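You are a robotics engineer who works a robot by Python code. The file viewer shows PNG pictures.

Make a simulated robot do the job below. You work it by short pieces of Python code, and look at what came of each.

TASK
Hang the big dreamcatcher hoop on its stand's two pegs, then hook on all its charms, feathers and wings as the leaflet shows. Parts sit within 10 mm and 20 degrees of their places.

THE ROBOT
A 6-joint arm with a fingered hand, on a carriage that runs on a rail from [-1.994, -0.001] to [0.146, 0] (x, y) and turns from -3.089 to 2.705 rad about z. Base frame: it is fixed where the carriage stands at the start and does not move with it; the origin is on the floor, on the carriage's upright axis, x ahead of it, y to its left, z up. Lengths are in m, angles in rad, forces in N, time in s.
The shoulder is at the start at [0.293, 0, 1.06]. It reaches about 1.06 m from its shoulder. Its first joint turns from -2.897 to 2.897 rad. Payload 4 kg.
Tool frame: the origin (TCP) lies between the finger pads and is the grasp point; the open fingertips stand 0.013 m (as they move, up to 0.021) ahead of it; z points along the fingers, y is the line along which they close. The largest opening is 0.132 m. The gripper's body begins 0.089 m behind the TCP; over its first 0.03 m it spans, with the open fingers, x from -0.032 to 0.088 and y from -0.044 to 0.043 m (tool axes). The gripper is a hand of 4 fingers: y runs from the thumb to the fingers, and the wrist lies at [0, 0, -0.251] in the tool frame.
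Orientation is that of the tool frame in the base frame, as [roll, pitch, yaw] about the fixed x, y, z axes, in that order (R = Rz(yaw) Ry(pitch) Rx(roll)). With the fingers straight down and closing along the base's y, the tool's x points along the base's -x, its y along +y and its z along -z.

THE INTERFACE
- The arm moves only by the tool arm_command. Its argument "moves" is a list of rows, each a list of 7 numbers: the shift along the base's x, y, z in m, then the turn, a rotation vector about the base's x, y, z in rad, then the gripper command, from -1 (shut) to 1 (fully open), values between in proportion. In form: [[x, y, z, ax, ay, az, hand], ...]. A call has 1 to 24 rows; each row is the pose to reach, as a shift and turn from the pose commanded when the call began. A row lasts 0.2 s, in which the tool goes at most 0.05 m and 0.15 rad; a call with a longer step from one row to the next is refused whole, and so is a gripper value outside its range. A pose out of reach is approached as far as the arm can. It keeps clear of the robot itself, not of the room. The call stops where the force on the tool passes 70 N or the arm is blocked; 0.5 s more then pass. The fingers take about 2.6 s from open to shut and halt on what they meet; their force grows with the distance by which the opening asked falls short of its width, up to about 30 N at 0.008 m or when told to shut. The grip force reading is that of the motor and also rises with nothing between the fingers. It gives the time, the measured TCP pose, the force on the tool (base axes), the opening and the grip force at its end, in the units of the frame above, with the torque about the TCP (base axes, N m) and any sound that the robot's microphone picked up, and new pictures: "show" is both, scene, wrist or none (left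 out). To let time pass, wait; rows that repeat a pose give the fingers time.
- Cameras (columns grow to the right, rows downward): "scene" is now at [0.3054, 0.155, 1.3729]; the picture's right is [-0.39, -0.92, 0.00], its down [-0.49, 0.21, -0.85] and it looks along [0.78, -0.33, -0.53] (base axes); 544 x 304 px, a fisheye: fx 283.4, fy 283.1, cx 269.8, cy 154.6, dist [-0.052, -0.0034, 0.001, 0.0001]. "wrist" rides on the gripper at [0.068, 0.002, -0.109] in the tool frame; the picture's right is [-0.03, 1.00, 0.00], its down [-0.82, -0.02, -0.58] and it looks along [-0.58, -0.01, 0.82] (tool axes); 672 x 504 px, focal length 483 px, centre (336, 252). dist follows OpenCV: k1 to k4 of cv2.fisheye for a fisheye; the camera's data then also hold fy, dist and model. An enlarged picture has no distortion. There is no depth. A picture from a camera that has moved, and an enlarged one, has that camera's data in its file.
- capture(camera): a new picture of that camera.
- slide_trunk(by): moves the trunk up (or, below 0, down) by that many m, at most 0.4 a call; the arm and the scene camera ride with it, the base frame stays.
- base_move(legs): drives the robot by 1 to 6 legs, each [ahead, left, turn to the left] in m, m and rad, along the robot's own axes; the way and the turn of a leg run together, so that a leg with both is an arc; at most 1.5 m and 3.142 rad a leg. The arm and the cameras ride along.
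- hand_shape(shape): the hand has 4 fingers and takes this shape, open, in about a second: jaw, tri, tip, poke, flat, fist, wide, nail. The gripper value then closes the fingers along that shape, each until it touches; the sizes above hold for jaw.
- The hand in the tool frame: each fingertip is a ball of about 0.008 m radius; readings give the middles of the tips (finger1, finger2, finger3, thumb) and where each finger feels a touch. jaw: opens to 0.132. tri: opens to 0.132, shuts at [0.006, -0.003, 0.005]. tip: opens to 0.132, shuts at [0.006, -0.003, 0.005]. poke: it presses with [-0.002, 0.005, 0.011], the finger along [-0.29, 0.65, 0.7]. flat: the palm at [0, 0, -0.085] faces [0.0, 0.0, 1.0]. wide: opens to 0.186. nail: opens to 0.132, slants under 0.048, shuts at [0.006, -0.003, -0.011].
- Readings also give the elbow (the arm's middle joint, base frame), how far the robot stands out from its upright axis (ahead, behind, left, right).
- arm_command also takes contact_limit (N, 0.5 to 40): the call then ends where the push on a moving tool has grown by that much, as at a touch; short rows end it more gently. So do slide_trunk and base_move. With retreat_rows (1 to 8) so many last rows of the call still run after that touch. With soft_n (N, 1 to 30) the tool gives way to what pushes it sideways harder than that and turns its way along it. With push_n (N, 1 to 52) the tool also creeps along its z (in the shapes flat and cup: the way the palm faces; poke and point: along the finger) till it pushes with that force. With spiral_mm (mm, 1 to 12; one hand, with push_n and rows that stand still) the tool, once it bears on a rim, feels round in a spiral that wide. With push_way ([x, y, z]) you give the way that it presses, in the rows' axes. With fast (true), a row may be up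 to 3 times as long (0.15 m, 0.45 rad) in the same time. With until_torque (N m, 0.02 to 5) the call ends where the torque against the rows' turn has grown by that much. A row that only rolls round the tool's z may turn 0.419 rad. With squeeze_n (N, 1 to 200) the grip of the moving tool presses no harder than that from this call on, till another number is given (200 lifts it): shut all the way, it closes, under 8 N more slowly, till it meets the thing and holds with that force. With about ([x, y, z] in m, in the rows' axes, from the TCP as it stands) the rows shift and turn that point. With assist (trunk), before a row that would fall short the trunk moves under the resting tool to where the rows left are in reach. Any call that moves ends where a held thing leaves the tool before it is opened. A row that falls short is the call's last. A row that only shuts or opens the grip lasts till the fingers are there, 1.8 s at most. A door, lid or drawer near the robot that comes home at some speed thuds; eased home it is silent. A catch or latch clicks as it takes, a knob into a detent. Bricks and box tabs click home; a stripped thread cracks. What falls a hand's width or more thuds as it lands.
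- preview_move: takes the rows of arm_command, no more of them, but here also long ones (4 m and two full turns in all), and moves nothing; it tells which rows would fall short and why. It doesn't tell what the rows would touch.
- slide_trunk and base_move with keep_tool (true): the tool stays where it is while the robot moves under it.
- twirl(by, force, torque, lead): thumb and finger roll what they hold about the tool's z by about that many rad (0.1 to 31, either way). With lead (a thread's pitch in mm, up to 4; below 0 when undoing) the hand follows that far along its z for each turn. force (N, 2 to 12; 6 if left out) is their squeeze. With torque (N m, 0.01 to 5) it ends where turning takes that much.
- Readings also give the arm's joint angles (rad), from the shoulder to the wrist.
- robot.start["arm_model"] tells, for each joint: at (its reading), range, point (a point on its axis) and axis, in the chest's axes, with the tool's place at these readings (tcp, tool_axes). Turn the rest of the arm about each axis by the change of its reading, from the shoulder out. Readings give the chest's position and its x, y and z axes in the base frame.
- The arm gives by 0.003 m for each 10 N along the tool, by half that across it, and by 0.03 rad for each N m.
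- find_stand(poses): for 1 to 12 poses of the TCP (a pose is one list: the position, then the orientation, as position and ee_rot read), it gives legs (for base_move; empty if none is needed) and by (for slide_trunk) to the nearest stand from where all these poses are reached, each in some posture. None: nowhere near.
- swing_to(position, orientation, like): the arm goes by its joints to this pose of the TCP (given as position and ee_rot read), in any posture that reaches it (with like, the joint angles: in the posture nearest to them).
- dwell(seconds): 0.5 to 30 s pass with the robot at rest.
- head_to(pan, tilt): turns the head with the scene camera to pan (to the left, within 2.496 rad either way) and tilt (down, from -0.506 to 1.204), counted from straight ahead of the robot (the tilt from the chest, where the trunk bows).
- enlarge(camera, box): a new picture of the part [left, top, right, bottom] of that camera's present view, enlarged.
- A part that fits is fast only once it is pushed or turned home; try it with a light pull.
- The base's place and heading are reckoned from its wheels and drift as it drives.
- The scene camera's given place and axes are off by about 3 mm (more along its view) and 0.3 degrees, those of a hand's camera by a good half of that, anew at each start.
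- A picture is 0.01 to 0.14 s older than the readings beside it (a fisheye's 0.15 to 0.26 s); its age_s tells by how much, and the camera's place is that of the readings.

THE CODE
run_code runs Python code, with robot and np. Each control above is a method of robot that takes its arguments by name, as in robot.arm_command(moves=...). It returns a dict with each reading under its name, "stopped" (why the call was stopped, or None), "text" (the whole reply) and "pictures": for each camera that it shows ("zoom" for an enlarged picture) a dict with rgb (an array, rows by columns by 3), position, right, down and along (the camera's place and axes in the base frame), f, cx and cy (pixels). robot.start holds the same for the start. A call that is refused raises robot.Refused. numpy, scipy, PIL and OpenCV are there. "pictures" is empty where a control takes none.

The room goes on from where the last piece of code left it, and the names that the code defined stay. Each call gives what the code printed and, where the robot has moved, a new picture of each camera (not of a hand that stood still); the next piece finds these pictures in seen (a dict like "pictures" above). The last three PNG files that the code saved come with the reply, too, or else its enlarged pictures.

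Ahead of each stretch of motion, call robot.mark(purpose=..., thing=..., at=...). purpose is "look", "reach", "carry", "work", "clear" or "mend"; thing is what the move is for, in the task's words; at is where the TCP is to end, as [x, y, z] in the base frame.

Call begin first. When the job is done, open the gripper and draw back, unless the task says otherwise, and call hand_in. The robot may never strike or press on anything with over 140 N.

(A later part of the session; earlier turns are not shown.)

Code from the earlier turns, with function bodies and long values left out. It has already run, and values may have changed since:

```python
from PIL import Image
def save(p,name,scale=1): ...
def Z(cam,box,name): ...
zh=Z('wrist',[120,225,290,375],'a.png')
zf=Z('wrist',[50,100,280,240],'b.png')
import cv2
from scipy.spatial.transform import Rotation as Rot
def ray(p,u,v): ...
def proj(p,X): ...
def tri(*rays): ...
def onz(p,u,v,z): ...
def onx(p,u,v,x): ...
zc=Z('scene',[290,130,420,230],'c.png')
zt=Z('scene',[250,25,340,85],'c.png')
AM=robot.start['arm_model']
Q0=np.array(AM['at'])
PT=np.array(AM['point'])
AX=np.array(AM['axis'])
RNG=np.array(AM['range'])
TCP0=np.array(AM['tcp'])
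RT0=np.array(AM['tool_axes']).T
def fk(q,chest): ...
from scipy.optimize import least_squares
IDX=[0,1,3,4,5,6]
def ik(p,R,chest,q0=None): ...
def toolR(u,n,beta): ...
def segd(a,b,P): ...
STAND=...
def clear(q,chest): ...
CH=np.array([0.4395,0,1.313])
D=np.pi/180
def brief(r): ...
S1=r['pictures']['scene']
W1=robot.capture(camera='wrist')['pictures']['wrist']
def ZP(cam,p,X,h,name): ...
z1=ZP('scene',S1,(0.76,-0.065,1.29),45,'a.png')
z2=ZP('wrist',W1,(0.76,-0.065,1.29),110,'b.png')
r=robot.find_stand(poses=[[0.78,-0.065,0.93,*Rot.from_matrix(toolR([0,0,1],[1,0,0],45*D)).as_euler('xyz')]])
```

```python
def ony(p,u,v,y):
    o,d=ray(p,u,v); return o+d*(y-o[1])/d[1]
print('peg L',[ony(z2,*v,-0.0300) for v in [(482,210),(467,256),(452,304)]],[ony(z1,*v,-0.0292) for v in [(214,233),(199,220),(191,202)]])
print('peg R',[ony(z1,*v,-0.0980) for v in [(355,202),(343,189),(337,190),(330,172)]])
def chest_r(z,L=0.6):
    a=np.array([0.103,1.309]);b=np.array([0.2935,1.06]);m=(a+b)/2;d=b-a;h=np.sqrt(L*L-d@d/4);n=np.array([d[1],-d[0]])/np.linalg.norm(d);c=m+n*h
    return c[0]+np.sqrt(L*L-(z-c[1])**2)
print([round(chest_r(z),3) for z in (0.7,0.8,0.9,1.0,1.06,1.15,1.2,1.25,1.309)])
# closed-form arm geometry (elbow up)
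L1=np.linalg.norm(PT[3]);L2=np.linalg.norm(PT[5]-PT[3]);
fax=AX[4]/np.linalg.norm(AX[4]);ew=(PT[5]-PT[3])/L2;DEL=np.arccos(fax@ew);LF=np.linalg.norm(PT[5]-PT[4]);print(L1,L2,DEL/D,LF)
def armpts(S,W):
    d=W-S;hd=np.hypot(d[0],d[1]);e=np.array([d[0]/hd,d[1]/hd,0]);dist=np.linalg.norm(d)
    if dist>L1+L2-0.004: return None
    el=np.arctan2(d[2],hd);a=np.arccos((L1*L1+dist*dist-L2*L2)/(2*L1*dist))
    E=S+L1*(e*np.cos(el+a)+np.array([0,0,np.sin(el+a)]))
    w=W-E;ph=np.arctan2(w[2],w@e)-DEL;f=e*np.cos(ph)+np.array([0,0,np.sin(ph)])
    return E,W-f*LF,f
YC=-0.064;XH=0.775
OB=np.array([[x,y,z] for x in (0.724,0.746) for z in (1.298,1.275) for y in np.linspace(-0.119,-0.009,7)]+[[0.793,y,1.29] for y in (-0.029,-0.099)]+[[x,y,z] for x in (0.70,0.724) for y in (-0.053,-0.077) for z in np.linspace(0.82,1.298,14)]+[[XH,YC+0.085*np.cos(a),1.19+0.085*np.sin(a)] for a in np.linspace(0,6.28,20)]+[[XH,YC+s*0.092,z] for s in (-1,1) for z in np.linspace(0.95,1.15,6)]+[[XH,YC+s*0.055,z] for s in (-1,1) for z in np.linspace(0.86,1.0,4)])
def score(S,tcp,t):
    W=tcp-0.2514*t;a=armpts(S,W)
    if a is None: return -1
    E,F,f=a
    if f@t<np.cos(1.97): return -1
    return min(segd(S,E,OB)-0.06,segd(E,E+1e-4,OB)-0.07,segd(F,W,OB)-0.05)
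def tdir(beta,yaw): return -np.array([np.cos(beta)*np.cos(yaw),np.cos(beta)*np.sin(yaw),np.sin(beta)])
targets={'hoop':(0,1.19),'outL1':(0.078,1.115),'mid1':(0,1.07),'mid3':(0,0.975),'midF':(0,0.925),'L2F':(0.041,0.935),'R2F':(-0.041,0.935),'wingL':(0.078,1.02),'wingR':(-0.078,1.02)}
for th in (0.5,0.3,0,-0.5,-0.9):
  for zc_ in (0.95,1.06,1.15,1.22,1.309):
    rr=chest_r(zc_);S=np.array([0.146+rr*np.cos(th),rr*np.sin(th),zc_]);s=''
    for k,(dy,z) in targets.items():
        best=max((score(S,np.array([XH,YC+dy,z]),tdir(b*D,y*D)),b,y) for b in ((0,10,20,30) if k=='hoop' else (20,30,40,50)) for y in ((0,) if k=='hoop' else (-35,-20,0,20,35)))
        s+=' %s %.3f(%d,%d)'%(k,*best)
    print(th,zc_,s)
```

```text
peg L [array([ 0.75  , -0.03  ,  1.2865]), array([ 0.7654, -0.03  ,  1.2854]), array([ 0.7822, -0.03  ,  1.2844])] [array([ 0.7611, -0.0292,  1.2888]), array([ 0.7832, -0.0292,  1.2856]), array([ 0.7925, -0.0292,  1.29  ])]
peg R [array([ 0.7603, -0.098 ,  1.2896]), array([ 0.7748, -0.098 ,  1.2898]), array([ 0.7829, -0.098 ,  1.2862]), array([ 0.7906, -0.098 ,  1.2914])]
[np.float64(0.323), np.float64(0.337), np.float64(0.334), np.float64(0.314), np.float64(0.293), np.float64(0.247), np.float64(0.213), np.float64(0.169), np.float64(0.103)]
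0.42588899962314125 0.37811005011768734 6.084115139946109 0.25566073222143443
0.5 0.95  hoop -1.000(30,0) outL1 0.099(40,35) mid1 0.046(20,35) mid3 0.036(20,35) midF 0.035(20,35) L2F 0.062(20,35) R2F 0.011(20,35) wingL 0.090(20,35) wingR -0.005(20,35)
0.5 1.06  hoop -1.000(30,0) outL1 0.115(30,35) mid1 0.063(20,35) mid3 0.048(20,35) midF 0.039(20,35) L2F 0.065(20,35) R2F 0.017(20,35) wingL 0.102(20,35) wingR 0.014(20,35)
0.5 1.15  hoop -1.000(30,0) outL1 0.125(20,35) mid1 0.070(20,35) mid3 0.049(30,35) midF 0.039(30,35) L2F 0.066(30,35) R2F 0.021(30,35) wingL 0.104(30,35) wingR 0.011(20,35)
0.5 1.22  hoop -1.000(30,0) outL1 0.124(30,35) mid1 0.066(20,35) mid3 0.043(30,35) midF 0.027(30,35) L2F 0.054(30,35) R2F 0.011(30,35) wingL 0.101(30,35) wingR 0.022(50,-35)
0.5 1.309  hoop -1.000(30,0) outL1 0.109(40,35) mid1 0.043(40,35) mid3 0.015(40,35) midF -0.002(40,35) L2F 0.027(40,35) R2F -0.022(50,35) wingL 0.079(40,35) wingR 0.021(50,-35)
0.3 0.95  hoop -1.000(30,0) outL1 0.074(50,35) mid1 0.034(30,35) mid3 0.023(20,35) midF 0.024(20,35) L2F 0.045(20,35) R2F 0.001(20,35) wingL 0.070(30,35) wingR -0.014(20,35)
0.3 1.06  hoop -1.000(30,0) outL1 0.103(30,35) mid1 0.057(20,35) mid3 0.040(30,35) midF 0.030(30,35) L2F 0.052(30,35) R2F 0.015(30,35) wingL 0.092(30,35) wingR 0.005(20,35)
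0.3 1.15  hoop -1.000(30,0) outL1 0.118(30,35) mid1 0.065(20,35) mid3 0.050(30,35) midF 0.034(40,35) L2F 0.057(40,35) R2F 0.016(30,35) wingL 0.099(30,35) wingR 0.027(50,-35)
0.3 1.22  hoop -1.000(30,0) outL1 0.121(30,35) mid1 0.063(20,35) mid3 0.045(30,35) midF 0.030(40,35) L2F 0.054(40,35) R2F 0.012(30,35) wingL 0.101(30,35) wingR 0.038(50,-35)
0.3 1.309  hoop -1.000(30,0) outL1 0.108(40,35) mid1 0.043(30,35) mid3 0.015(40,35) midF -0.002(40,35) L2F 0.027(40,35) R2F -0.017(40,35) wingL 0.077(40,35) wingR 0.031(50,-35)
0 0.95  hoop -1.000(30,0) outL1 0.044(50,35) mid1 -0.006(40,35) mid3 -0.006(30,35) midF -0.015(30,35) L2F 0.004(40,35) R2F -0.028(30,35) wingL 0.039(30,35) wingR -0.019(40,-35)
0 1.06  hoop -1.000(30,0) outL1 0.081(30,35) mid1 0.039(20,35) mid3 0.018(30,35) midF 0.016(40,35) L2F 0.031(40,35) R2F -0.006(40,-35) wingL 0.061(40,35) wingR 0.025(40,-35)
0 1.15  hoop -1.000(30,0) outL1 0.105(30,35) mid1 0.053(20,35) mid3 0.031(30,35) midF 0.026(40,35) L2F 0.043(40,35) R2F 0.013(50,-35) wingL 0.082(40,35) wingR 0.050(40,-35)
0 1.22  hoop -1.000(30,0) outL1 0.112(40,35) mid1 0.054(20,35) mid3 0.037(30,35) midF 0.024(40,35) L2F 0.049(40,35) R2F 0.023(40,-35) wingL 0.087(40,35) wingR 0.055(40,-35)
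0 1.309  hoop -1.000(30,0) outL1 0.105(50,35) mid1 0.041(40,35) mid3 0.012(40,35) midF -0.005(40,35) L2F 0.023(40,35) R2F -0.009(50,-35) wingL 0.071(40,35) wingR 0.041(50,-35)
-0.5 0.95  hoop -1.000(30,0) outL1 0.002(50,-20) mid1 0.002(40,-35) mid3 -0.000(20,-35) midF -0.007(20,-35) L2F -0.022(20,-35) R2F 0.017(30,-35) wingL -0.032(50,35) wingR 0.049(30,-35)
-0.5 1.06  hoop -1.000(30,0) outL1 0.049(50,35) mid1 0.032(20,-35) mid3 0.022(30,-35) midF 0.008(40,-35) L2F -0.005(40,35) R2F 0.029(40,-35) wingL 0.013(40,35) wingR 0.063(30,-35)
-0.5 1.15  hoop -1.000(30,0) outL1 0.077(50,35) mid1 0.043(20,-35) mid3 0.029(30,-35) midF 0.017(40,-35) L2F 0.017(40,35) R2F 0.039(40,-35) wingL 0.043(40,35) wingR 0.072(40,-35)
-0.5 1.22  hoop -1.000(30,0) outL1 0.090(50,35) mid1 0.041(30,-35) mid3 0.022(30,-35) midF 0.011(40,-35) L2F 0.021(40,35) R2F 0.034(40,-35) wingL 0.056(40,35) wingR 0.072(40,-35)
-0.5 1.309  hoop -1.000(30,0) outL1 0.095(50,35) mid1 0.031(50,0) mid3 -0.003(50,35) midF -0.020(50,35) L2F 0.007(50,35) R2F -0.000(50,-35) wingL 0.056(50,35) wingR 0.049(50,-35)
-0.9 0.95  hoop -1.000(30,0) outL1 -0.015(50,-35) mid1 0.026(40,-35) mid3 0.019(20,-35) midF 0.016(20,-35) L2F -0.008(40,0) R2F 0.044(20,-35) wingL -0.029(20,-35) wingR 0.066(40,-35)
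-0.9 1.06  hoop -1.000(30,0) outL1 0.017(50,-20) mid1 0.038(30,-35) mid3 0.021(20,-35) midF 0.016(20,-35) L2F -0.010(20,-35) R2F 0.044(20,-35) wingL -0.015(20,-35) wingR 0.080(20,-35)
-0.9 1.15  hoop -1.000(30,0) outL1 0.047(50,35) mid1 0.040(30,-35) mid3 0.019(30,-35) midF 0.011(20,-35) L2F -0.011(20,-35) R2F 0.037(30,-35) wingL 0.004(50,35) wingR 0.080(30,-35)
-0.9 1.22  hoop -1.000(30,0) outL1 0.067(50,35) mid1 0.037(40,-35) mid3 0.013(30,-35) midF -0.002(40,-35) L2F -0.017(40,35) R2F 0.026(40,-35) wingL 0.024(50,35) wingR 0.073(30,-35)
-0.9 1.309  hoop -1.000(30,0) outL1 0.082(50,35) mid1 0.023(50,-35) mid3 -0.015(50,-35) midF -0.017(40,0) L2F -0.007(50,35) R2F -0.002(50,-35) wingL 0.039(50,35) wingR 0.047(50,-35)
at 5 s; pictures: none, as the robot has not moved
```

```python
import time
def bend(S,tcp,t):
    a=armpts(S,tcp-0.2514*t)
    return None if a is None else np.arccos(a[2]@t)
for th in (0.3,0,-0.3):
  for zc_ in (0.95,1.06,1.1,1.15,1.2,1.25,1.309):
    rr=chest_r(zc_);S=np.array([0.146+rr*np.cos(th),rr*np.sin(th),zc_]);s=''
    for b in (10,20,25,30,35,40):
        t=tdir(b*D,0);o=[]
        for P in (np.array([0.80,YC,1.205]),np.array([0.775,YC,1.19])):
            c=P+np.array([np.sin(b*D)*0,0,0])+t*0.010
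            bb=bend(S,c,t);o.append('%.2f'%bb if bb else 'x')
        a=armpts(S,c-0.2514*t)
        s+=' | %d: %s cl %.3f'%(b,'/'.join(o),min(segd(S,a[0],OB)-0.06,segd(a[1],c-0.2514*t,OB)-0.05) if a else -1)
    print(th,zc_,s)
zh1=ZP('wrist',W1,(0.958,-0.362,0.84),70,'a.png')
zs1=ZP('scene',S1,(0.958,-0.362,0.84),30,'b.png')
```

```text
0.3 0.95  | 10: 2.62/2.55 cl -0.016 | 20: 2.54/2.47 cl -0.005 | 25: 2.50/2.43 cl 0.002 | 30: 2.45/2.38 cl 0.009 | 35: 2.40/2.33 cl 0.016 | 40: 2.35/2.28 cl 0.024
0.3 1.06  | 10: 2.45/2.38 cl 0.019 | 20: 2.35/2.28 cl 0.034 | 25: 2.30/2.22 cl 0.041 | 30: 2.24/2.17 cl 0.049 | 35: 2.18/2.11 cl 0.056 | 40: 2.12/2.05 cl 0.063
0.3 1.1  | 10: 2.41/2.33 cl 0.030 | 20: 2.30/2.22 cl 0.045 | 25: 2.24/2.17 cl 0.052 | 30: 2.18/2.11 cl 0.059 | 35: 2.11/2.04 cl 0.066 | 40: 2.05/1.98 cl 0.073
0.3 1.15  | 10: 2.37/2.29 cl 0.040 | 20: 2.25/2.17 cl 0.055 | 25: 2.19/2.11 cl 0.063 | 30: 2.12/2.04 cl 0.070 | 35: 2.05/1.98 cl 0.077 | 40: 1.98/1.91 cl 0.083
0.3 1.2  | 10: 2.36/2.28 cl 0.043 | 20: 2.23/2.15 cl 0.060 | 25: 2.16/2.08 cl 0.068 | 30: 2.09/2.01 cl 0.076 | 35: 2.01/1.93 cl 0.083 | 40: 1.93/1.86 cl 0.089
0.3 1.25  | 10: 2.41/2.31 cl 0.036 | 20: 2.26/2.17 cl 0.057 | 25: 2.18/2.09 cl 0.067 | 30: 2.10/2.01 cl 0.076 | 35: 2.01/1.93 cl 0.084 | 40: 1.93/1.84 cl 0.091
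0.3 1.309  | 10: x/2.48 cl 0.001 | 20: 2.44/2.29 cl 0.035 | 25: 2.33/2.20 cl 0.050 | 30: 2.22/2.10 cl 0.064 | 35: 2.11/2.00 cl 0.075 | 40: 2.00/1.90 cl 0.085
0 0.95  | 10: 2.64/2.57 cl -0.019 | 20: 2.55/2.49 cl -0.004 | 25: 2.50/2.44 cl 0.004 | 30: 2.45/2.39 cl 0.013 | 35: 2.40/2.34 cl 0.022 | 40: 2.35/2.29 cl 0.029
0 1.06  | 10: 2.44/2.36 cl 0.025 | 20: 2.33/2.27 cl 0.041 | 25: 2.28/2.21 cl 0.048 | 30: 2.22/2.16 cl 0.054 | 35: 2.17/2.10 cl 0.061 | 40: 2.10/2.04 cl 0.068
0 1.1  | 10: 2.38/2.31 cl 0.034 | 20: 2.28/2.20 cl 0.053 | 25: 2.22/2.15 cl 0.059 | 30: 2.16/2.09 cl 0.066 | 35: 2.10/2.03 cl 0.072 | 40: 2.03/1.96 cl 0.078
0 1.15  | 10: 2.34/2.26 cl 0.048 | 20: 2.22/2.15 cl 0.063 | 25: 2.16/2.09 cl 0.070 | 30: 2.09/2.02 cl 0.076 | 35: 2.03/1.95 cl 0.082 | 40: 1.96/1.89 cl 0.087
0 1.2  | 10: 2.33/2.25 cl 0.052 | 20: 2.20/2.12 cl 0.068 | 25: 2.13/2.05 cl 0.075 | 30: 2.06/1.98 cl 0.082 | 35: 1.99/1.91 cl 0.088 | 40: 1.91/1.83 cl 0.093
0 1.25  | 10: 2.38/2.28 cl 0.045 | 20: 2.23/2.14 cl 0.065 | 25: 2.15/2.06 cl 0.074 | 30: 2.07/1.98 cl 0.082 | 35: 1.99/1.90 cl 0.089 | 40: 1.90/1.82 cl 0.095
0 1.309  | 10: 2.61/2.45 cl 0.011 | 20: 2.40/2.27 cl 0.042 | 25: 2.29/2.17 cl 0.056 | 30: 2.19/2.08 cl 0.068 | 35: 2.08/1.98 cl 0.079 | 40: 1.98/1.88 cl 0.088
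-0.3 0.95  | 10: 2.66/2.59 cl -0.016 | 20: 2.57/2.51 cl -0.003 | 25: 2.53/2.46 cl 0.004 | 30: 2.48/2.41 cl 0.011 | 35: 2.42/2.36 cl 0.019 | 40: 2.37/2.30 cl 0.026
-0.3 1.06  | 10: 2.46/2.39 cl 0.022 | 20: 2.36/2.29 cl 0.041 | 25: 2.30/2.23 cl 0.048 | 30: 2.24/2.17 cl 0.055 | 35: 2.18/2.12 cl 0.061 | 40: 2.12/2.06 cl 0.068
-0.3 1.1  | 10: 2.41/2.33 cl 0.032 | 20: 2.30/2.22 cl 0.052 | 25: 2.24/2.17 cl 0.059 | 30: 2.18/2.11 cl 0.066 | 35: 2.11/2.04 cl 0.072 | 40: 2.05/1.98 cl 0.078
-0.3 1.15  | 10: 2.36/2.28 cl 0.046 | 20: 2.24/2.17 cl 0.063 | 25: 2.18/2.10 cl 0.070 | 30: 2.11/2.04 cl 0.076 | 35: 2.04/1.97 cl 0.082 | 40: 1.97/1.90 cl 0.088
-0.3 1.2  | 10: 2.35/2.27 cl 0.053 | 20: 2.22/2.14 cl 0.068 | 25: 2.15/2.07 cl 0.076 | 30: 2.08/2.00 cl 0.083 | 35: 2.00/1.92 cl 0.089 | 40: 1.92/1.85 cl 0.094
-0.3 1.25  | 10: 2.40/2.30 cl 0.046 | 20: 2.25/2.16 cl 0.065 | 25: 2.17/2.08 cl 0.074 | 30: 2.09/2.00 cl 0.082 | 35: 2.00/1.91 cl 0.089 | 40: 1.91/1.83 cl 0.095
-0.3 1.309  | 10: 2.64/2.46 cl 0.011 | 20: 2.42/2.28 cl 0.041 | 25: 2.31/2.18 cl 0.055 | 30: 2.20/2.09 cl 0.068 | 35: 2.10/1.99 cl 0.079 | 40: 1.99/1.89 cl 0.088
at 5 s; pictures: a.png, b.png
```

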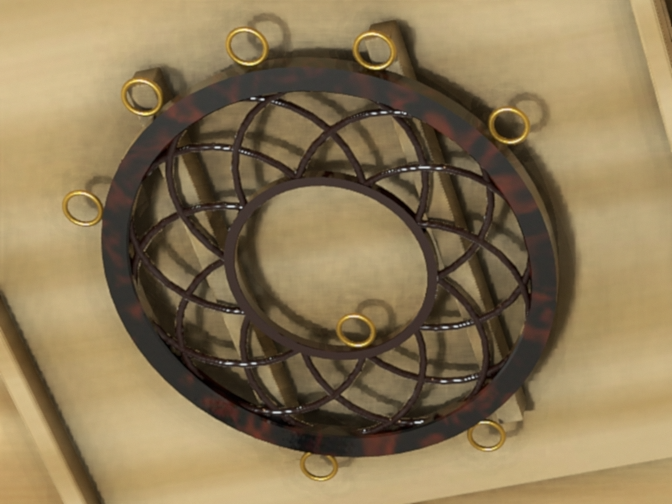

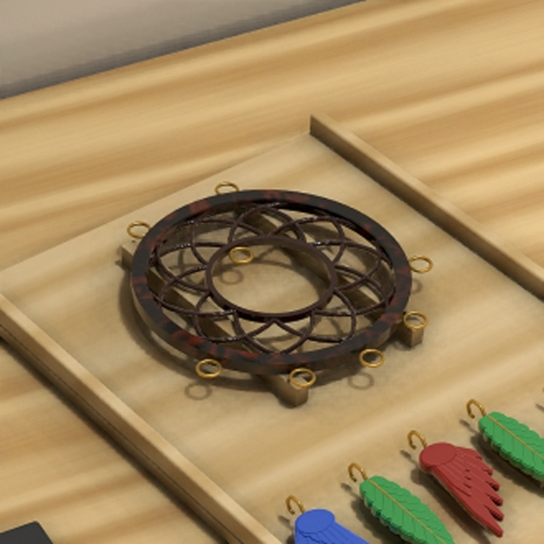

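```python
robot.mark(purpose='look',thing='gap between the carriage and the wall',at=[0.5975,-0.181,1.4706])
r=robot.head_to(pan=1.45,tilt=1.2);S2=r['pictures']['scene'];save(S2,'a.png',2)
print({a:b for a,b in S2.items() if a!='rgb'})
```

```text
{'position': array([0.039 , 0.2455, 1.5753]), 'right': array([ 0.9928, -0.1197,  0.    ]), 'down': array([-0.1115, -0.9254, -0.3621]), 'along': array([ 0.0433,  0.3595, -0.9321]), 'f': 283.4, 'cx': 269.8, 'cy': 154.6, 'fy': 283.1, 'dist': array([-0.052 , -0.0034,  0.001 ,  0.0001]), 'model': 'fisheye', 'age_s': 0.215}
at 7 s; pictures: scene, wrist, a.png
```

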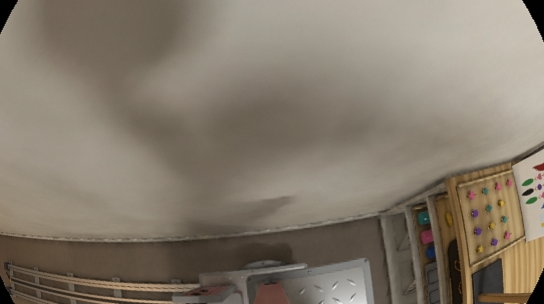

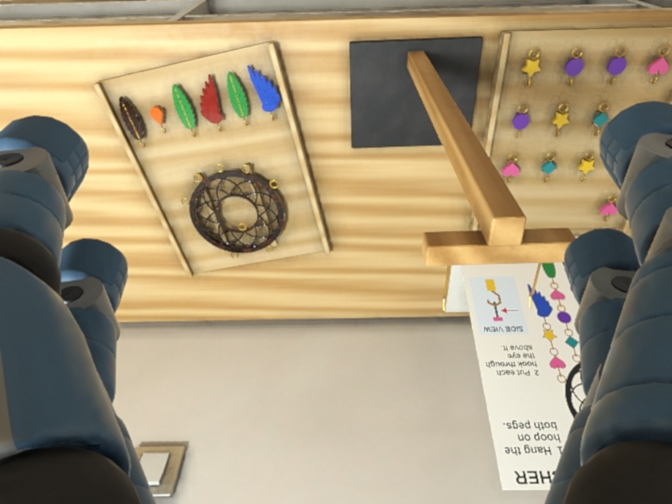

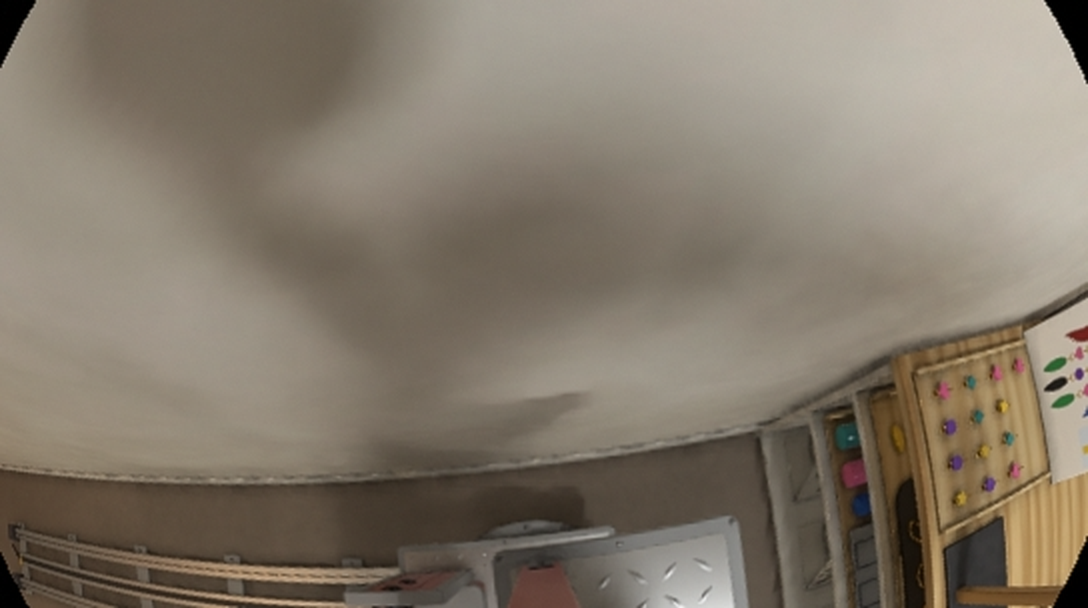

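```python
print('wall',[onz(S2,*v,0.0) for v in [(100,242),(250,235),(380,215)]])
for z in (1.05,1.1,1.14): print('platform',z,onz(S2,367,259,z),onz(S2,249,275,z),onz(S2,305,264,z),onz(S2,236,274,z))
for z in (0.1,0.2,0.3): print('carriage',z,onz(S2,200,274,z),onz(S2,268,260,z))
for z in (0.5,0.7,0.9): print('boom',z,onz(S2,173,297,z))
print('platform from S1',[onz(S1,*v,1.1) for v in [(308,268),(215,295)]])
Z('scene',[160,240,390,304],'a.png')
```

```text
wall [array([-1.0361,  0.3878,  0.    ]), array([-0.0539,  0.3915,  0.    ]), array([0.7153, 0.3927, 0.    ])]
platform 1.05 [0.2219 0.2135 1.05  ] [-0.0024  0.2188  1.05  ] [0.1017 0.2267 1.05  ] [-0.026   0.2228  1.05  ]
platform 1.1 [0.2045 0.2166 1.1   ] [0.0016 0.2213 1.1   ] [0.0957 0.2284 1.1   ] [-0.0198  0.225   1.1   ]
platform 1.14 [0.1906 0.219  1.14  ] [0.0047 0.2234 1.14  ] [0.0909 0.2299 1.14  ] [-0.0148  0.2267  1.14  ]
carriage 0.1 [-0.3346  0.1931  0.1   ] [0.029  0.2399 0.1   ]
carriage 0.2 [-0.3093  0.1966  0.2   ] [0.0297 0.2403 0.2   ]
carriage 0.3 [-0.284   0.2002  0.3   ] [0.0304 0.2407 0.3   ]
boom 0.5 [-0.3563  0.1143  0.5   ]
boom 0.7 [-0.2828  0.1387  0.7   ]
boom 0.9 [-0.2093  0.1631  0.9   ]
platform from S1 [array([0.1904, 0.0379, 1.1   ]), array([0.2135, 0.2085, 1.1   ])]
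at 7 s; pictures: a.png
```

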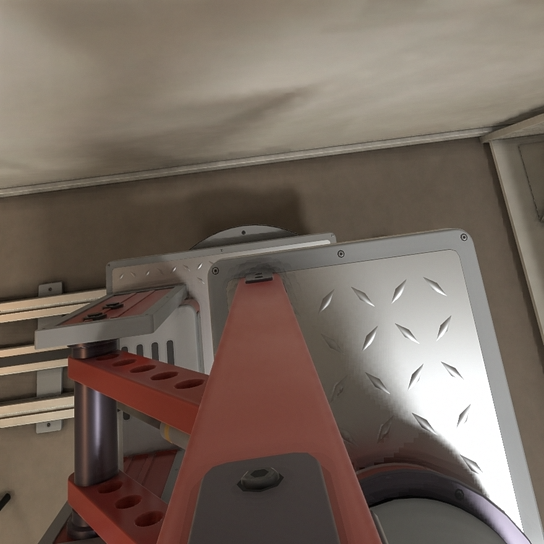

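```python
E={}
for n,s,w,w1,s1 in [('tL',(71,160),(487,409),(486,435),(139,230)),('tR',(122,140),(336,434),(319,465),(228,190)),('in',(136,174),(364,327),(355,331),(241,255)),('b1',(124,237),(500,162),(508,125),(208,368)),('b2',(185,244),(372,100),(374,50),(302,378)),('b3',(228,234),(253,97),(247,47),(371,357)),('b4',(251,213),(157,138),(141,96),(414,320)),('b5',(248,182),(108,229),(82,207),(420,264))]:
    X,e=tri(ray(zc,*s),ray(zh,*w),ray(zh1,*w1),ray(zs1,*s1));E[n]=X;print(n,X,np.round(e,4),' wrist only',onz(zh,*w,0.84),onz(zh1,*w1,0.84))
def overlay(p,pts,name,col=(255,0,0),scale=1):
    im=np.ascontiguousarray(np.asarray(p['rgb']).astype('uint8')).copy()
    if scale!=1: im=cv2.resize(im,None,fx=scale,fy=scale,interpolation=cv2.INTER_CUBIC)
    for X in pts:
        c=(proj(p,X)+0.0)*scale;cv2.circle(im,(int(round(c[0]*8)),int(round(c[1]*8))),10,col,-1,cv2.LINE_AA,3)
    Image.fromarray(im).save(name)
def circfit(P):
    P=np.array(P)[:,:2];A=np.c_[2*P,np.ones(len(P))];s=np.linalg.lstsq(A,(P**2).sum(1),rcond=None)[0];return s[:2],np.sqrt(s[2]+s[:2]@s[:2])
for z in (0.84,0.845,0.85):
    print(z,circfit([onz(zh1,*v,z) for v in [(102,235),(125,140),(200,80),(300,67),(420,97),(510,170),(557,280),(530,380),(450,440),(360,455),(250,430),(150,350)]]),
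      circfit([onz(zs1,*v,z) for v in [(132,272),(160,218),(265,190),(370,215),(412,272),(385,330),(280,360),(175,335)]]))
print('rail end',tri(ray(zc,181,262),ray(zs1,298,405)),tri(ray(zc,246,228),ray(zs1,414,344)))
print('tray corner',tri(ray(zc,268,434),ray(zf,588,25)))
zq=Z('wrist',[0,0,672,504],'c.png')
save(zs1,'a.png',2)
```

```text
tL [ 1.0409 -0.3163  0.838 ] [0.0013 0.0018 0.0004 0.0015]  wrist only [ 1.0363 -0.315   0.84  ] [ 1.0399 -0.3161  0.84  ]
tR [ 1.0515 -0.3831  0.8404] [0.001  0.0015 0.0007 0.0017]  wrist only [ 1.0499 -0.3822  0.84  ] [ 1.0526 -0.383   0.84  ]
in [ 0.9904 -0.3604  0.8395] [0.001  0.002  0.0008 0.0011]  wrist only [ 0.9873 -0.3593  0.84  ] [ 0.9911 -0.3604  0.84  ]
b1 [ 0.9069 -0.2943  0.8379] [0.0013 0.0015 0.0005 0.0014]  wrist only [ 0.9035 -0.2931  0.84  ] [ 0.9063 -0.2943  0.84  ]
b2 [ 0.8762 -0.3383  0.8382] [0.001  0.0014 0.0007 0.0016]  wrist only [ 0.8734 -0.3367  0.84  ] [ 0.8761 -0.338   0.84  ]
b3 [ 0.873  -0.382   0.8395] [0.0005 0.0018 0.001  0.0018]  wrist only [ 0.871  -0.3803  0.84  ] [ 0.8739 -0.382   0.84  ]
b4 [ 0.891  -0.422   0.8398] [0.0007 0.0019 0.0008 0.0014]  wrist only [ 0.8888 -0.4203  0.84  ] [ 0.8917 -0.4224  0.84  ]
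b5 [ 0.9338 -0.4516  0.8411] [0.0005 0.0021 0.001  0.0015]  wrist only [ 0.9326 -0.4503  0.84  ] [ 0.9355 -0.4523  0.84  ]
0.84 (array([ 0.9646, -0.3658]), np.float64(0.08343006087108411)) (array([ 0.9683, -0.3706]), np.float64(0.08390038338518345))
0.845 (array([ 0.9616, -0.3645]), np.float64(0.08286581049322057)) (array([ 0.9626, -0.3671]), np.float64(0.08334482529099027))
0.85 (array([ 0.9587, -0.3633]), np.float64(0.08230156011536228)) (array([ 0.9568, -0.3636]), np.float64(0.08278926719678943))
rail end (array([ 0.8892, -0.3474,  0.8059]), [0.0003005527217621319, 0.00030055272176238444]) (array([ 0.9138, -0.442 ,  0.801 ]), [0.0010363506424283528, 0.0010363506424283368])
tray corner (array([ 0.6795, -0.2714,  0.8215]), [0.0014020557549154773, 0.0014020557549153433])
at 7 s; pictures: c.png, a.png
```

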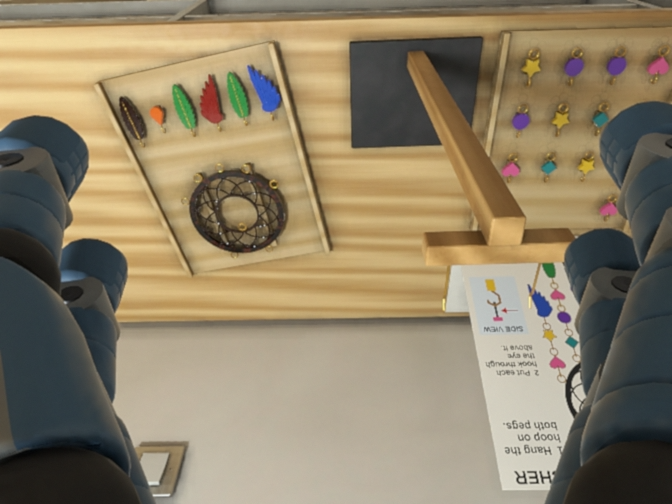

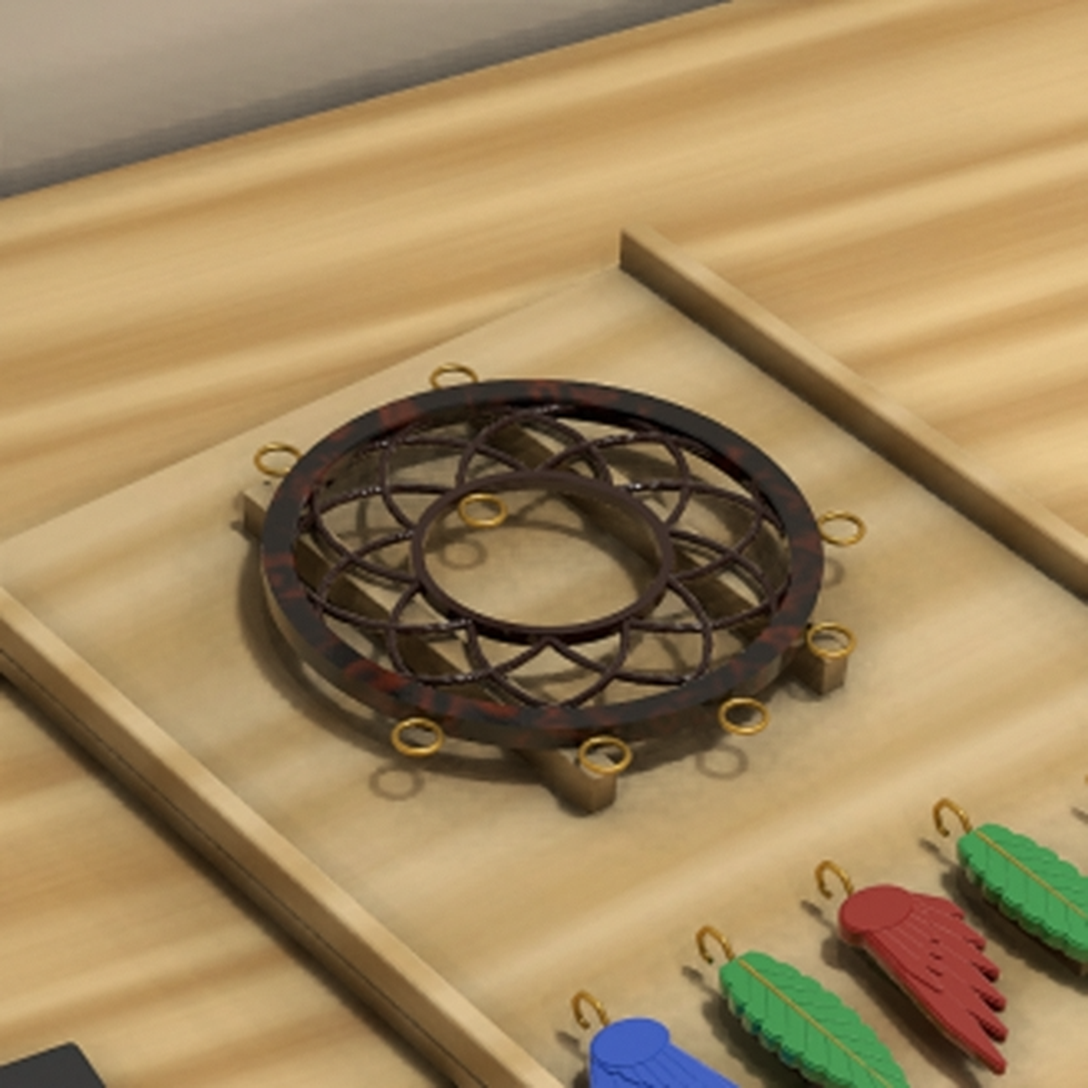

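```python
ST={}
def upd(r,reset=False):
    ST['r']=r;ST['p']=np.array(r['position']);ST['R']=Rot.from_euler('xyz',r['ee_rot']).as_matrix()
    if 'chest position' in r: ST['S']=np.array(r['chest position'])
    if 'joint angles' in r: ST['q']=np.array(r['joint angles'])
    if reset or r.get('stopped'): ST['cp']=ST['p'].copy();ST['cR']=ST['R'].copy()
    return r
def rep(r=None):
    r=r or ST['r']
    print('t',r['t'],'stop',r['stopped'],'p',r['position'],'F',r['contact_force'],'w',r['width'],'gf',r['gripper_force'],'\n  q',r.get('joint angles'),'chest',r.get('chest position'),'elbow',r.get('elbow'),'base',r.get('robot x, y, heading'))
robot.mark(purpose='reach',thing='hoop',at=[0.961,-0.365,0.84])
r=robot.head_to(pan=-0.15,tilt=0.7)
r=upd(robot.base_move(legs=[[0.146,0,0],[0,0,-0.35]]),True);rep()
r=upd(robot.slide_trunk(by=-0.13),True);print(r['text'])
r=upd(robot.hand_shape(shape='wide'),True);print(r['text'])
ST['g']=1.0
```

```text
t 11.8 stop None p [0.6364, -0.3769, 1.4711] F [0.4, 0.5, 0.0] w 0.1318 gf 0.0 
  q [0.351, 0.262, 0.0, 1.381, 0.0, 1.499, -1.922] chest [0.2353, -0.0341, 1.3102] elbow [0.3473, -0.1311, 1.7084] base [0.1407, 0.002, -0.362]
t: 14.0
position: [0.636, -0.3778, 1.3412]
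ee_rot: [3.141, 0.0, 2.786]
contact_force: [0.3, -0.3, -0.3]
moment: [0.01, 0.01, -0.03]
width: 0.1318
gripper_force: 0.1
shape: jaw
fingertips: [[0.0179, 0.0738, 0.0051], [-0.0181, 0.0748, 0.0053], [-0.0177, -0.0745, 0.0048], [0.0178, -0.0738, 0.0051]]
joint angles: [0.461, -0.028, 0.0, 1.737, 0.0, 1.431, -2.032]
elbow: [0.3774, -0.1003, 1.6062]
trunk travel left (down, up): [-0.496, 0.132]
robot x, y, heading: [0.1406, 0.0021, -0.362]
stands out: [0.649, 2.261, 0.248, 0.949]
chest position: [0.3567, -0.0813, 1.1798]
chest axes: [[0.9372, -0.3489, -0.0001], [0.3489, 0.9372, 0.0], [0.0, 0.0, 1.0]]
head pan, tilt: [-0.152, 0.7]
t: 14.9
position: [0.6363, -0.3779, 1.3409]
ee_rot: [3.141, 0.0, 2.786]
contact_force: [-0.9, -0.3, 0.3]
moment: [0.01, -0.01, 0.0]
width: 0.1861
gripper_force: 0.0
shape: wide
fingertips: [[0.0181, 0.1021, -0.0124], [-0.0174, 0.1026, -0.0121], [-0.0181, -0.1023, -0.0122], [0.0193, -0.1016, -0.0133]]
joint angles: [0.459, -0.026, 0.0, 1.737, 0.0, 1.431, -2.03]
elbow: [0.3751, -0.1035, 1.6043]
trunk travel left (down, up): [-0.496, 0.132]
robot x, y, heading: [0.1407, 0.0021, -0.362]
stands out: [0.649, 2.261, 0.248, 0.949]
chest position: [0.3568, -0.0813, 1.1798]
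chest axes: [[0.9372, -0.3489, 0.0], [0.3489, 0.9372, 0.0], [0.0, 0.0, 1.0]]
head pan, tilt: [-0.152, 0.7]
at 15 s; pictures: scene, wrist
```

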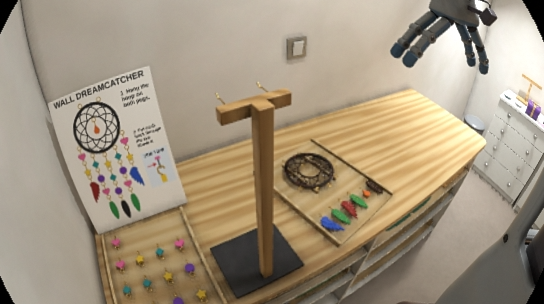

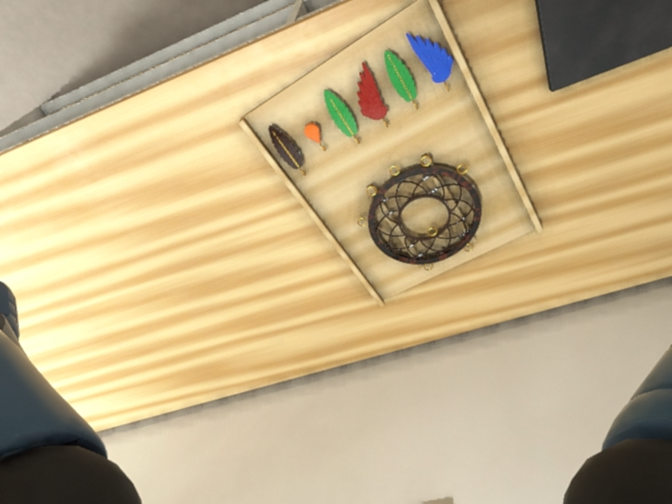

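```python
S3=seen['scene'];W3=seen['wrist']
zhand=Z('scene',[380,0,510,85],'a.png')
z3=ZP('wrist',W3,(0.961,-0.365,0.84),90,'b.png');overlay(z3,list(E.values()),'b.png')
z4=ZP('scene',S3,(0.76,-0.064,1.29),45,'c.png');overlay(z4,[(0.7929,-0.0293,1.2891),(0.7931,-0.0985,1.2896),(0.7009,-0.0554,1.2991),(0.7018,-0.0765,1.2985)],'c.png')
```

```text
at 15 s; pictures: a.png, b.png, c.png
```

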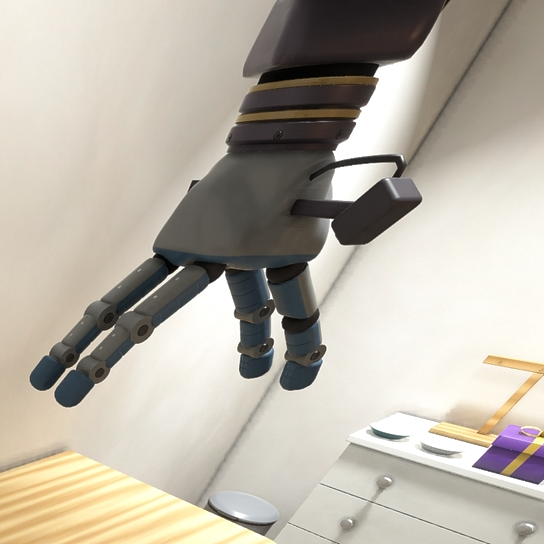

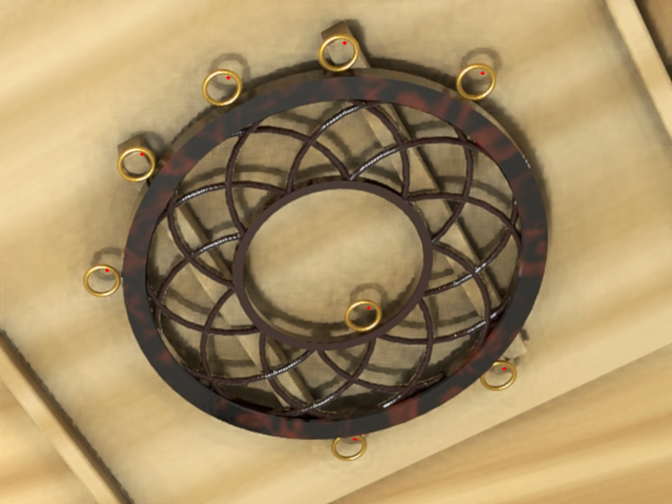

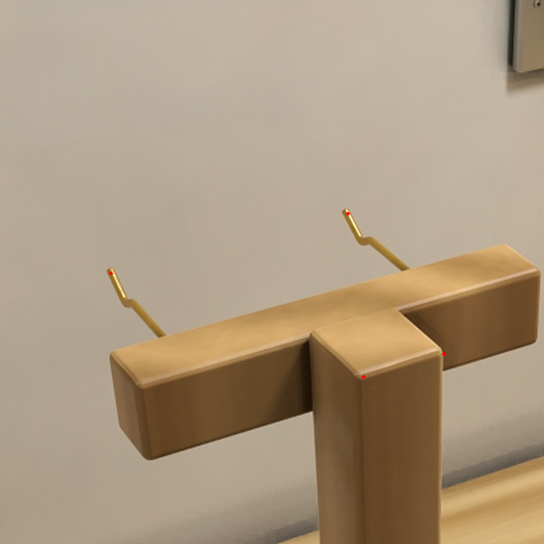

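```python
def ontoolx(p,u,v,x):
    o,d=ray(p,u,v);o=ST['R'].T@(o-ST['p']);d=ST['R'].T@d;return o+d*(x-o[0])/d[0]
for x,L in ((-0.018,[(165,268),(100,315),(65,354),(43,378)]),(0.018,[(208,272),(135,326),(94,369),(68,393)])):
    print(x,[ontoolx(zhand,*v,x) for v in L])
print('tips',[proj(zhand,ST['p']+ST['R']@np.array(t)) for t in ST['r']['fingertips']])
Z('scene',[385,25,440,75],'a.png')
print('hoop now',[onz(z3,*v,0.839) for v in [(498,374),(349,446),(363,316),(222,87)]])
print('notch L',tri(ray(z4,125,304),ray(z2,452,304)),'notch R',tri(ray(z4,361,241),ray(z2,188,310)))
print('rail',tri(ray(z3,322,33),ray(zh,368,82)), tri(ray(z3,349,19),ray(zh,400,68),ray(zs1,293,407)))
```

```text
-0.018 [array([-0.018 ,  0.0293, -0.0877]), array([-0.018 ,  0.0681, -0.0581]), array([-0.018 ,  0.0863, -0.0309]), array([-0.018 ,  0.0988, -0.013 ])]
0.018 [array([ 0.018 ,  0.0277, -0.0899]), array([ 0.018 ,  0.0659, -0.0582]), array([ 0.018 ,  0.0852, -0.03  ]), array([ 0.018 ,  0.0994, -0.0132])]
tips [array([ 64.4079, 394.3299]), array([ 38.688 , 379.5796]), array([258.3896, 367.5854]), array([299.3845, 380.3995])]
hoop now [array([ 1.0422, -0.3193,  0.839 ]), array([ 1.0554, -0.3863,  0.839 ]), array([ 0.9938, -0.3635,  0.839 ]), array([ 0.8762, -0.3853,  0.839 ])]
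notch L (array([ 0.7831, -0.0294,  1.2842]), [0.0006401728891571128, 0.0006401728891569813]) notch R (array([ 0.7832, -0.0982,  1.2848]), [0.0009700754234876447, 0.0009700754234875259])
rail (array([ 0.8804, -0.3444,  0.8173]), [0.000646434375340014, 0.0006464343753398114]) (array([ 0.8755, -0.3332,  0.8189]), [0.0016625437625438198, 0.0029111260021596106, 0.0020769467873145192])
at 15 s; pictures: a.png
```

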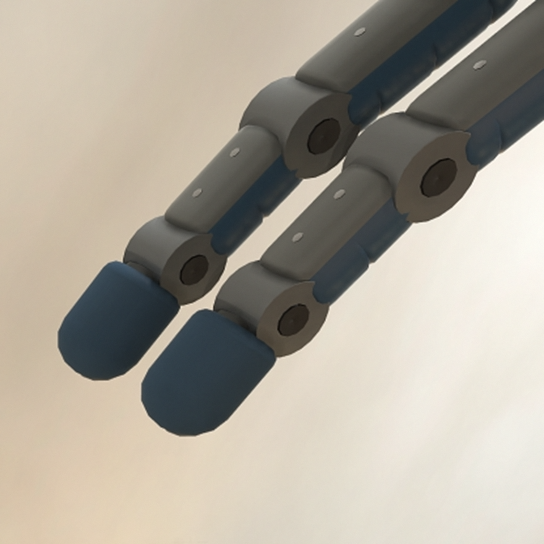

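```python
r=upd(robot.hand_shape(shape='tip'),True);print(r['text'])
zhand=Z('scene',[395,0,510,95],'a.png')
```

```text
t: 15.8
position: [0.6364, -0.3779, 1.3408]
ee_rot: [3.141, 0.0, 2.786]
contact_force: [1.1, -0.1, 1.2]
moment: [0.01, 0.0, 0.01]
width: 0.1315
gripper_force: 0.2
shape: tip
fingertips: [[0.0183, 0.0758, 0.0055], [-0.0174, 0.0744, 0.0055], [-0.0183, -0.0749, 0.0053], [0.0184, -0.0752, 0.0048]]
joint angles: [0.459, -0.026, 0.0, 1.737, 0.0, 1.431, -2.03]
elbow: [0.3751, -0.1035, 1.6043]
trunk travel left (down, up): [-0.496, 0.132]
robot x, y, heading: [0.1407, 0.0021, -0.362]
stands out: [0.649, 2.261, 0.248, 0.949]
chest position: [0.3568, -0.0813, 1.1798]
chest axes: [[0.9372, -0.3489, 0.0], [0.3489, 0.9372, 0.0], [0.0, 0.0, 1.0]]
head pan, tilt: [-0.152, 0.7]
at 16 s; pictures: scene, wrist, a.png
```

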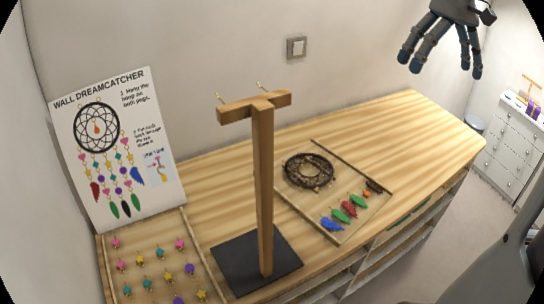

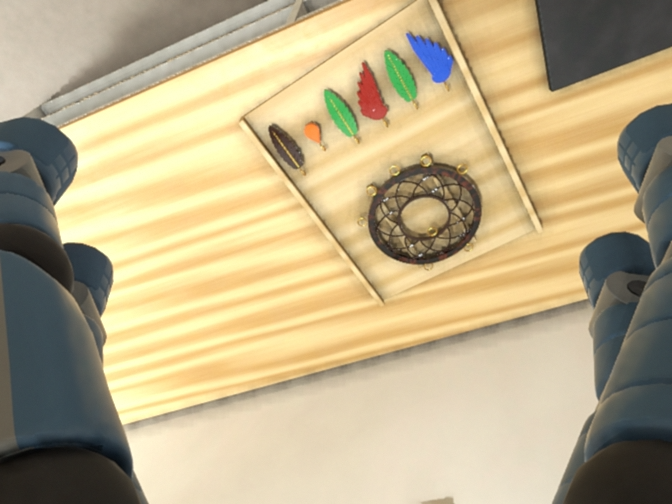

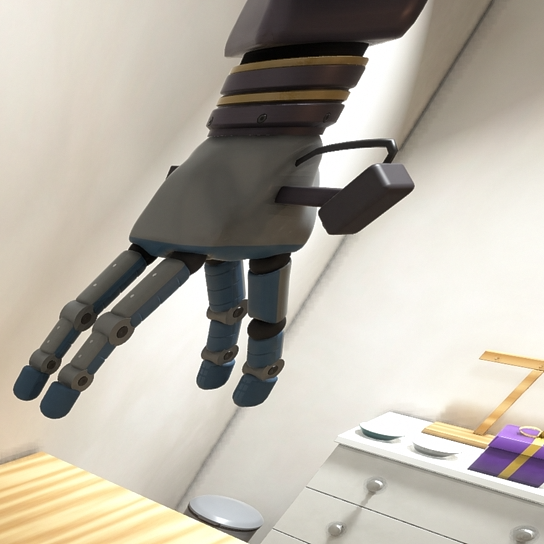

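```python
def gval(w): return float(np.clip(2*w/0.132-1,-1,1))
def interp(p0,R0,g0,wps,step=0.04,astep=0.14,ease=True):
    """wps: list of (p,R,g[,step]); returns rows of absolute poses"""
    out=[]
    for w in wps:
        p1,R1,g1=np.array(w[0],float),w[1],w[2];st=w[3] if len(w)>3 else step
        rv=Rot.from_matrix(R1@R0.T).as_rotvec()
        n=int(max(1,np.ceil(np.linalg.norm(p1-p0)/st-1e-6),np.ceil(np.linalg.norm(rv)/astep-1e-6)))
        for i in range(1,n+1):
            s=i/n;out.append((p0+(p1-p0)*s,Rot.from_rotvec(rv*s).as_matrix()@R0,g0+(g1-g0)*s))
        p0,R0,g0=p1,R1,g1
    return out
def armclear(p,R,S=None,ob=None):
    S=ST['S'] if S is None else S;ob=OB if ob is None else ob
    W=p-0.2514*R[:,2];a=armpts(S,W)
    if a is None: return None
    E_,F,f=a
    return np.array([segd(S,E_,ob),segd(E_,E_+1e-4,ob),segd(F,W,ob),np.arccos(f@R[:,2]),np.linalg.norm(W-S)])
def check(rows,ob=None,S=None):
    c=[armclear(p,R,S,ob) for p,R,g in rows]
    if any(x is None for x in c): print('OUT OF REACH rows',[i for i,x in enumerate(c) if x is None]);return None
    c=np.array(c);print(len(rows),'rows; min dist upper/elbow/fore',c[:,:3].min(0),'bend',c[:,3].min().round(2),c[:,3].max().round(2),'reach',c[:,4].max().round(3));return c
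def torows(rows):
    return [[*map(float,p-ST['cp']),*map(float,Rot.from_matrix(R@ST['cR'].T).as_rotvec()),float(np.clip(g,-1,1))] for p,R,g in rows]
def run(rows,**kw):
    k=int(np.ceil(len(rows)/24));n=int(np.ceil(len(rows)/k))
    for i in range(0,len(rows),n):
        ch=rows[i:i+n]
        r=robot.arm_command(moves=torows(ch),**kw)
        ST['cp'],ST['cR'],ST['g']=ch[-1][0].copy(),ch[-1][1].copy(),ch[-1][2]
        upd(r)
        if r['stopped']: print('STOPPED',r['stopped']);break
    return r
def plan(wps,**kw): return interp(ST['cp'],ST['cR'],ST['g'],wps,**kw)
OBS=OB[:14*2+2+56]  # stand only
uh=np.array([np.cos(10.4*D),np.sin(10.4*D),0]);EZ=np.array([0,0,1.]);EX=np.array([1.,0,0]);EY=np.array([0,1.,0])
Rh=toolR(uh,EZ,30*D)
rows=plan([((0.86,-0.385,1.03),toolR(uh,EZ,20*D),gval(0.07))])
check(rows,OBS)
r=run(rows);print(r['text'])
```

```text
10 rows; min dist upper/elbow/fore [0.1838 0.2024 0.1984] bend 1.21 1.38 reach 0.66
t: 18.3
position: [0.8568, -0.3875, 1.0284]
ee_rot: [3.138, -0.353, -2.961]
contact_force: [-0.8, -0.6, 0.9]
moment: [-0.03, 0.01, 0.01]
width: 0.0754
gripper_force: 0.1
shape: tip
fingertips: [[0.0181, 0.0437, 0.0049], [-0.0181, 0.0439, 0.0044], [-0.0178, -0.0439, 0.0057], [0.0181, -0.0453, 0.0045]]
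joint angles: [0.108, 0.78, 0.0, 1.417, -0.218, 1.239, -2.114]
elbow: [0.6504, -0.2242, 1.4539]
joints allow a turn about the tool's z of: [5.061, -0.873]
trunk travel left (down, up): [-0.496, 0.132]
robot x, y, heading: [0.1406, 0.0021, -0.362]
stands out: [0.933, 2.261, 0.248, 0.949]
chest position: [0.3566, -0.0812, 1.1799]
chest axes: [[0.9371, -0.349, 0.0001], [0.349, 0.9371, 0.0], [-0.0001, 0.0001, 1.0]]
head pan, tilt: [-0.152, 0.7]
at 18 s; pictures: scene, wrist
```

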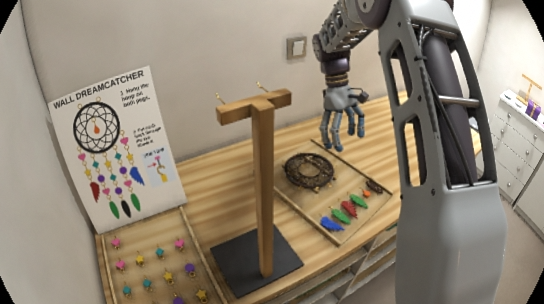

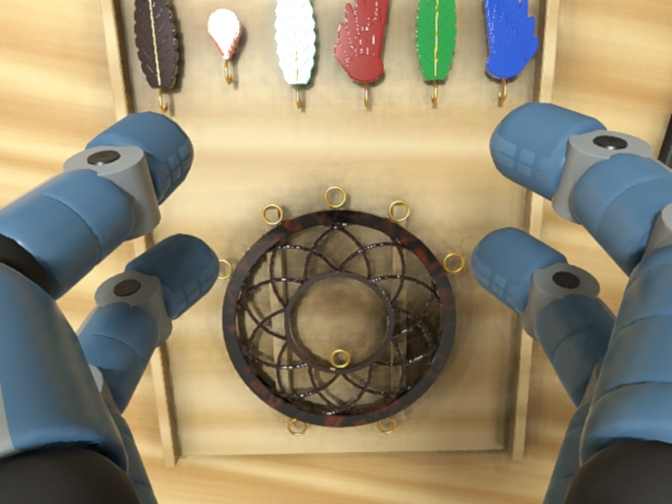

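```python
S4=seen['scene'];W4=seen['wrist']
z5=Z('scene',[295,0,420,110],'a.png')
E_,F,f=armpts(ST['S'],ST['p']-0.2514*ST['R'][:,2]);Wp=ST['p']-0.2514*ST['R'][:,2];S_=ST['S'];print(E_,F,Wp)
def ring(c,ax,r,n=24):
    ax=ax/np.linalg.norm(ax);a=np.cross(ax,EZ);a/=np.linalg.norm(a);b=np.cross(ax,a);return [c+r*(a*np.cos(t)+b*np.sin(t)) for t in np.linspace(0,2*np.pi,n,endpoint=False)]
pts=[]
for s in (0.35,0.6,0.85): pts+=ring(S_+(E_-S_)*s,E_-S_,0.06)
for s in (0.0,0.5,1): pts+=ring(F+(Wp-F)*s,f,0.05)
overlay(S4,pts+[E_],'b.png',scale=2)
overlay(z5,pts+[E_],'a.png',scale=2)
z6=ZP('wrist',W4,(0.961,-0.365,0.84),175,'c.png')
```

```text
[ 0.6491 -0.2268  1.453 ] [ 0.7574 -0.2807  1.4147] [ 0.9425 -0.3728  1.2643]
at 18 s; pictures: b.png, a.png, c.png
```

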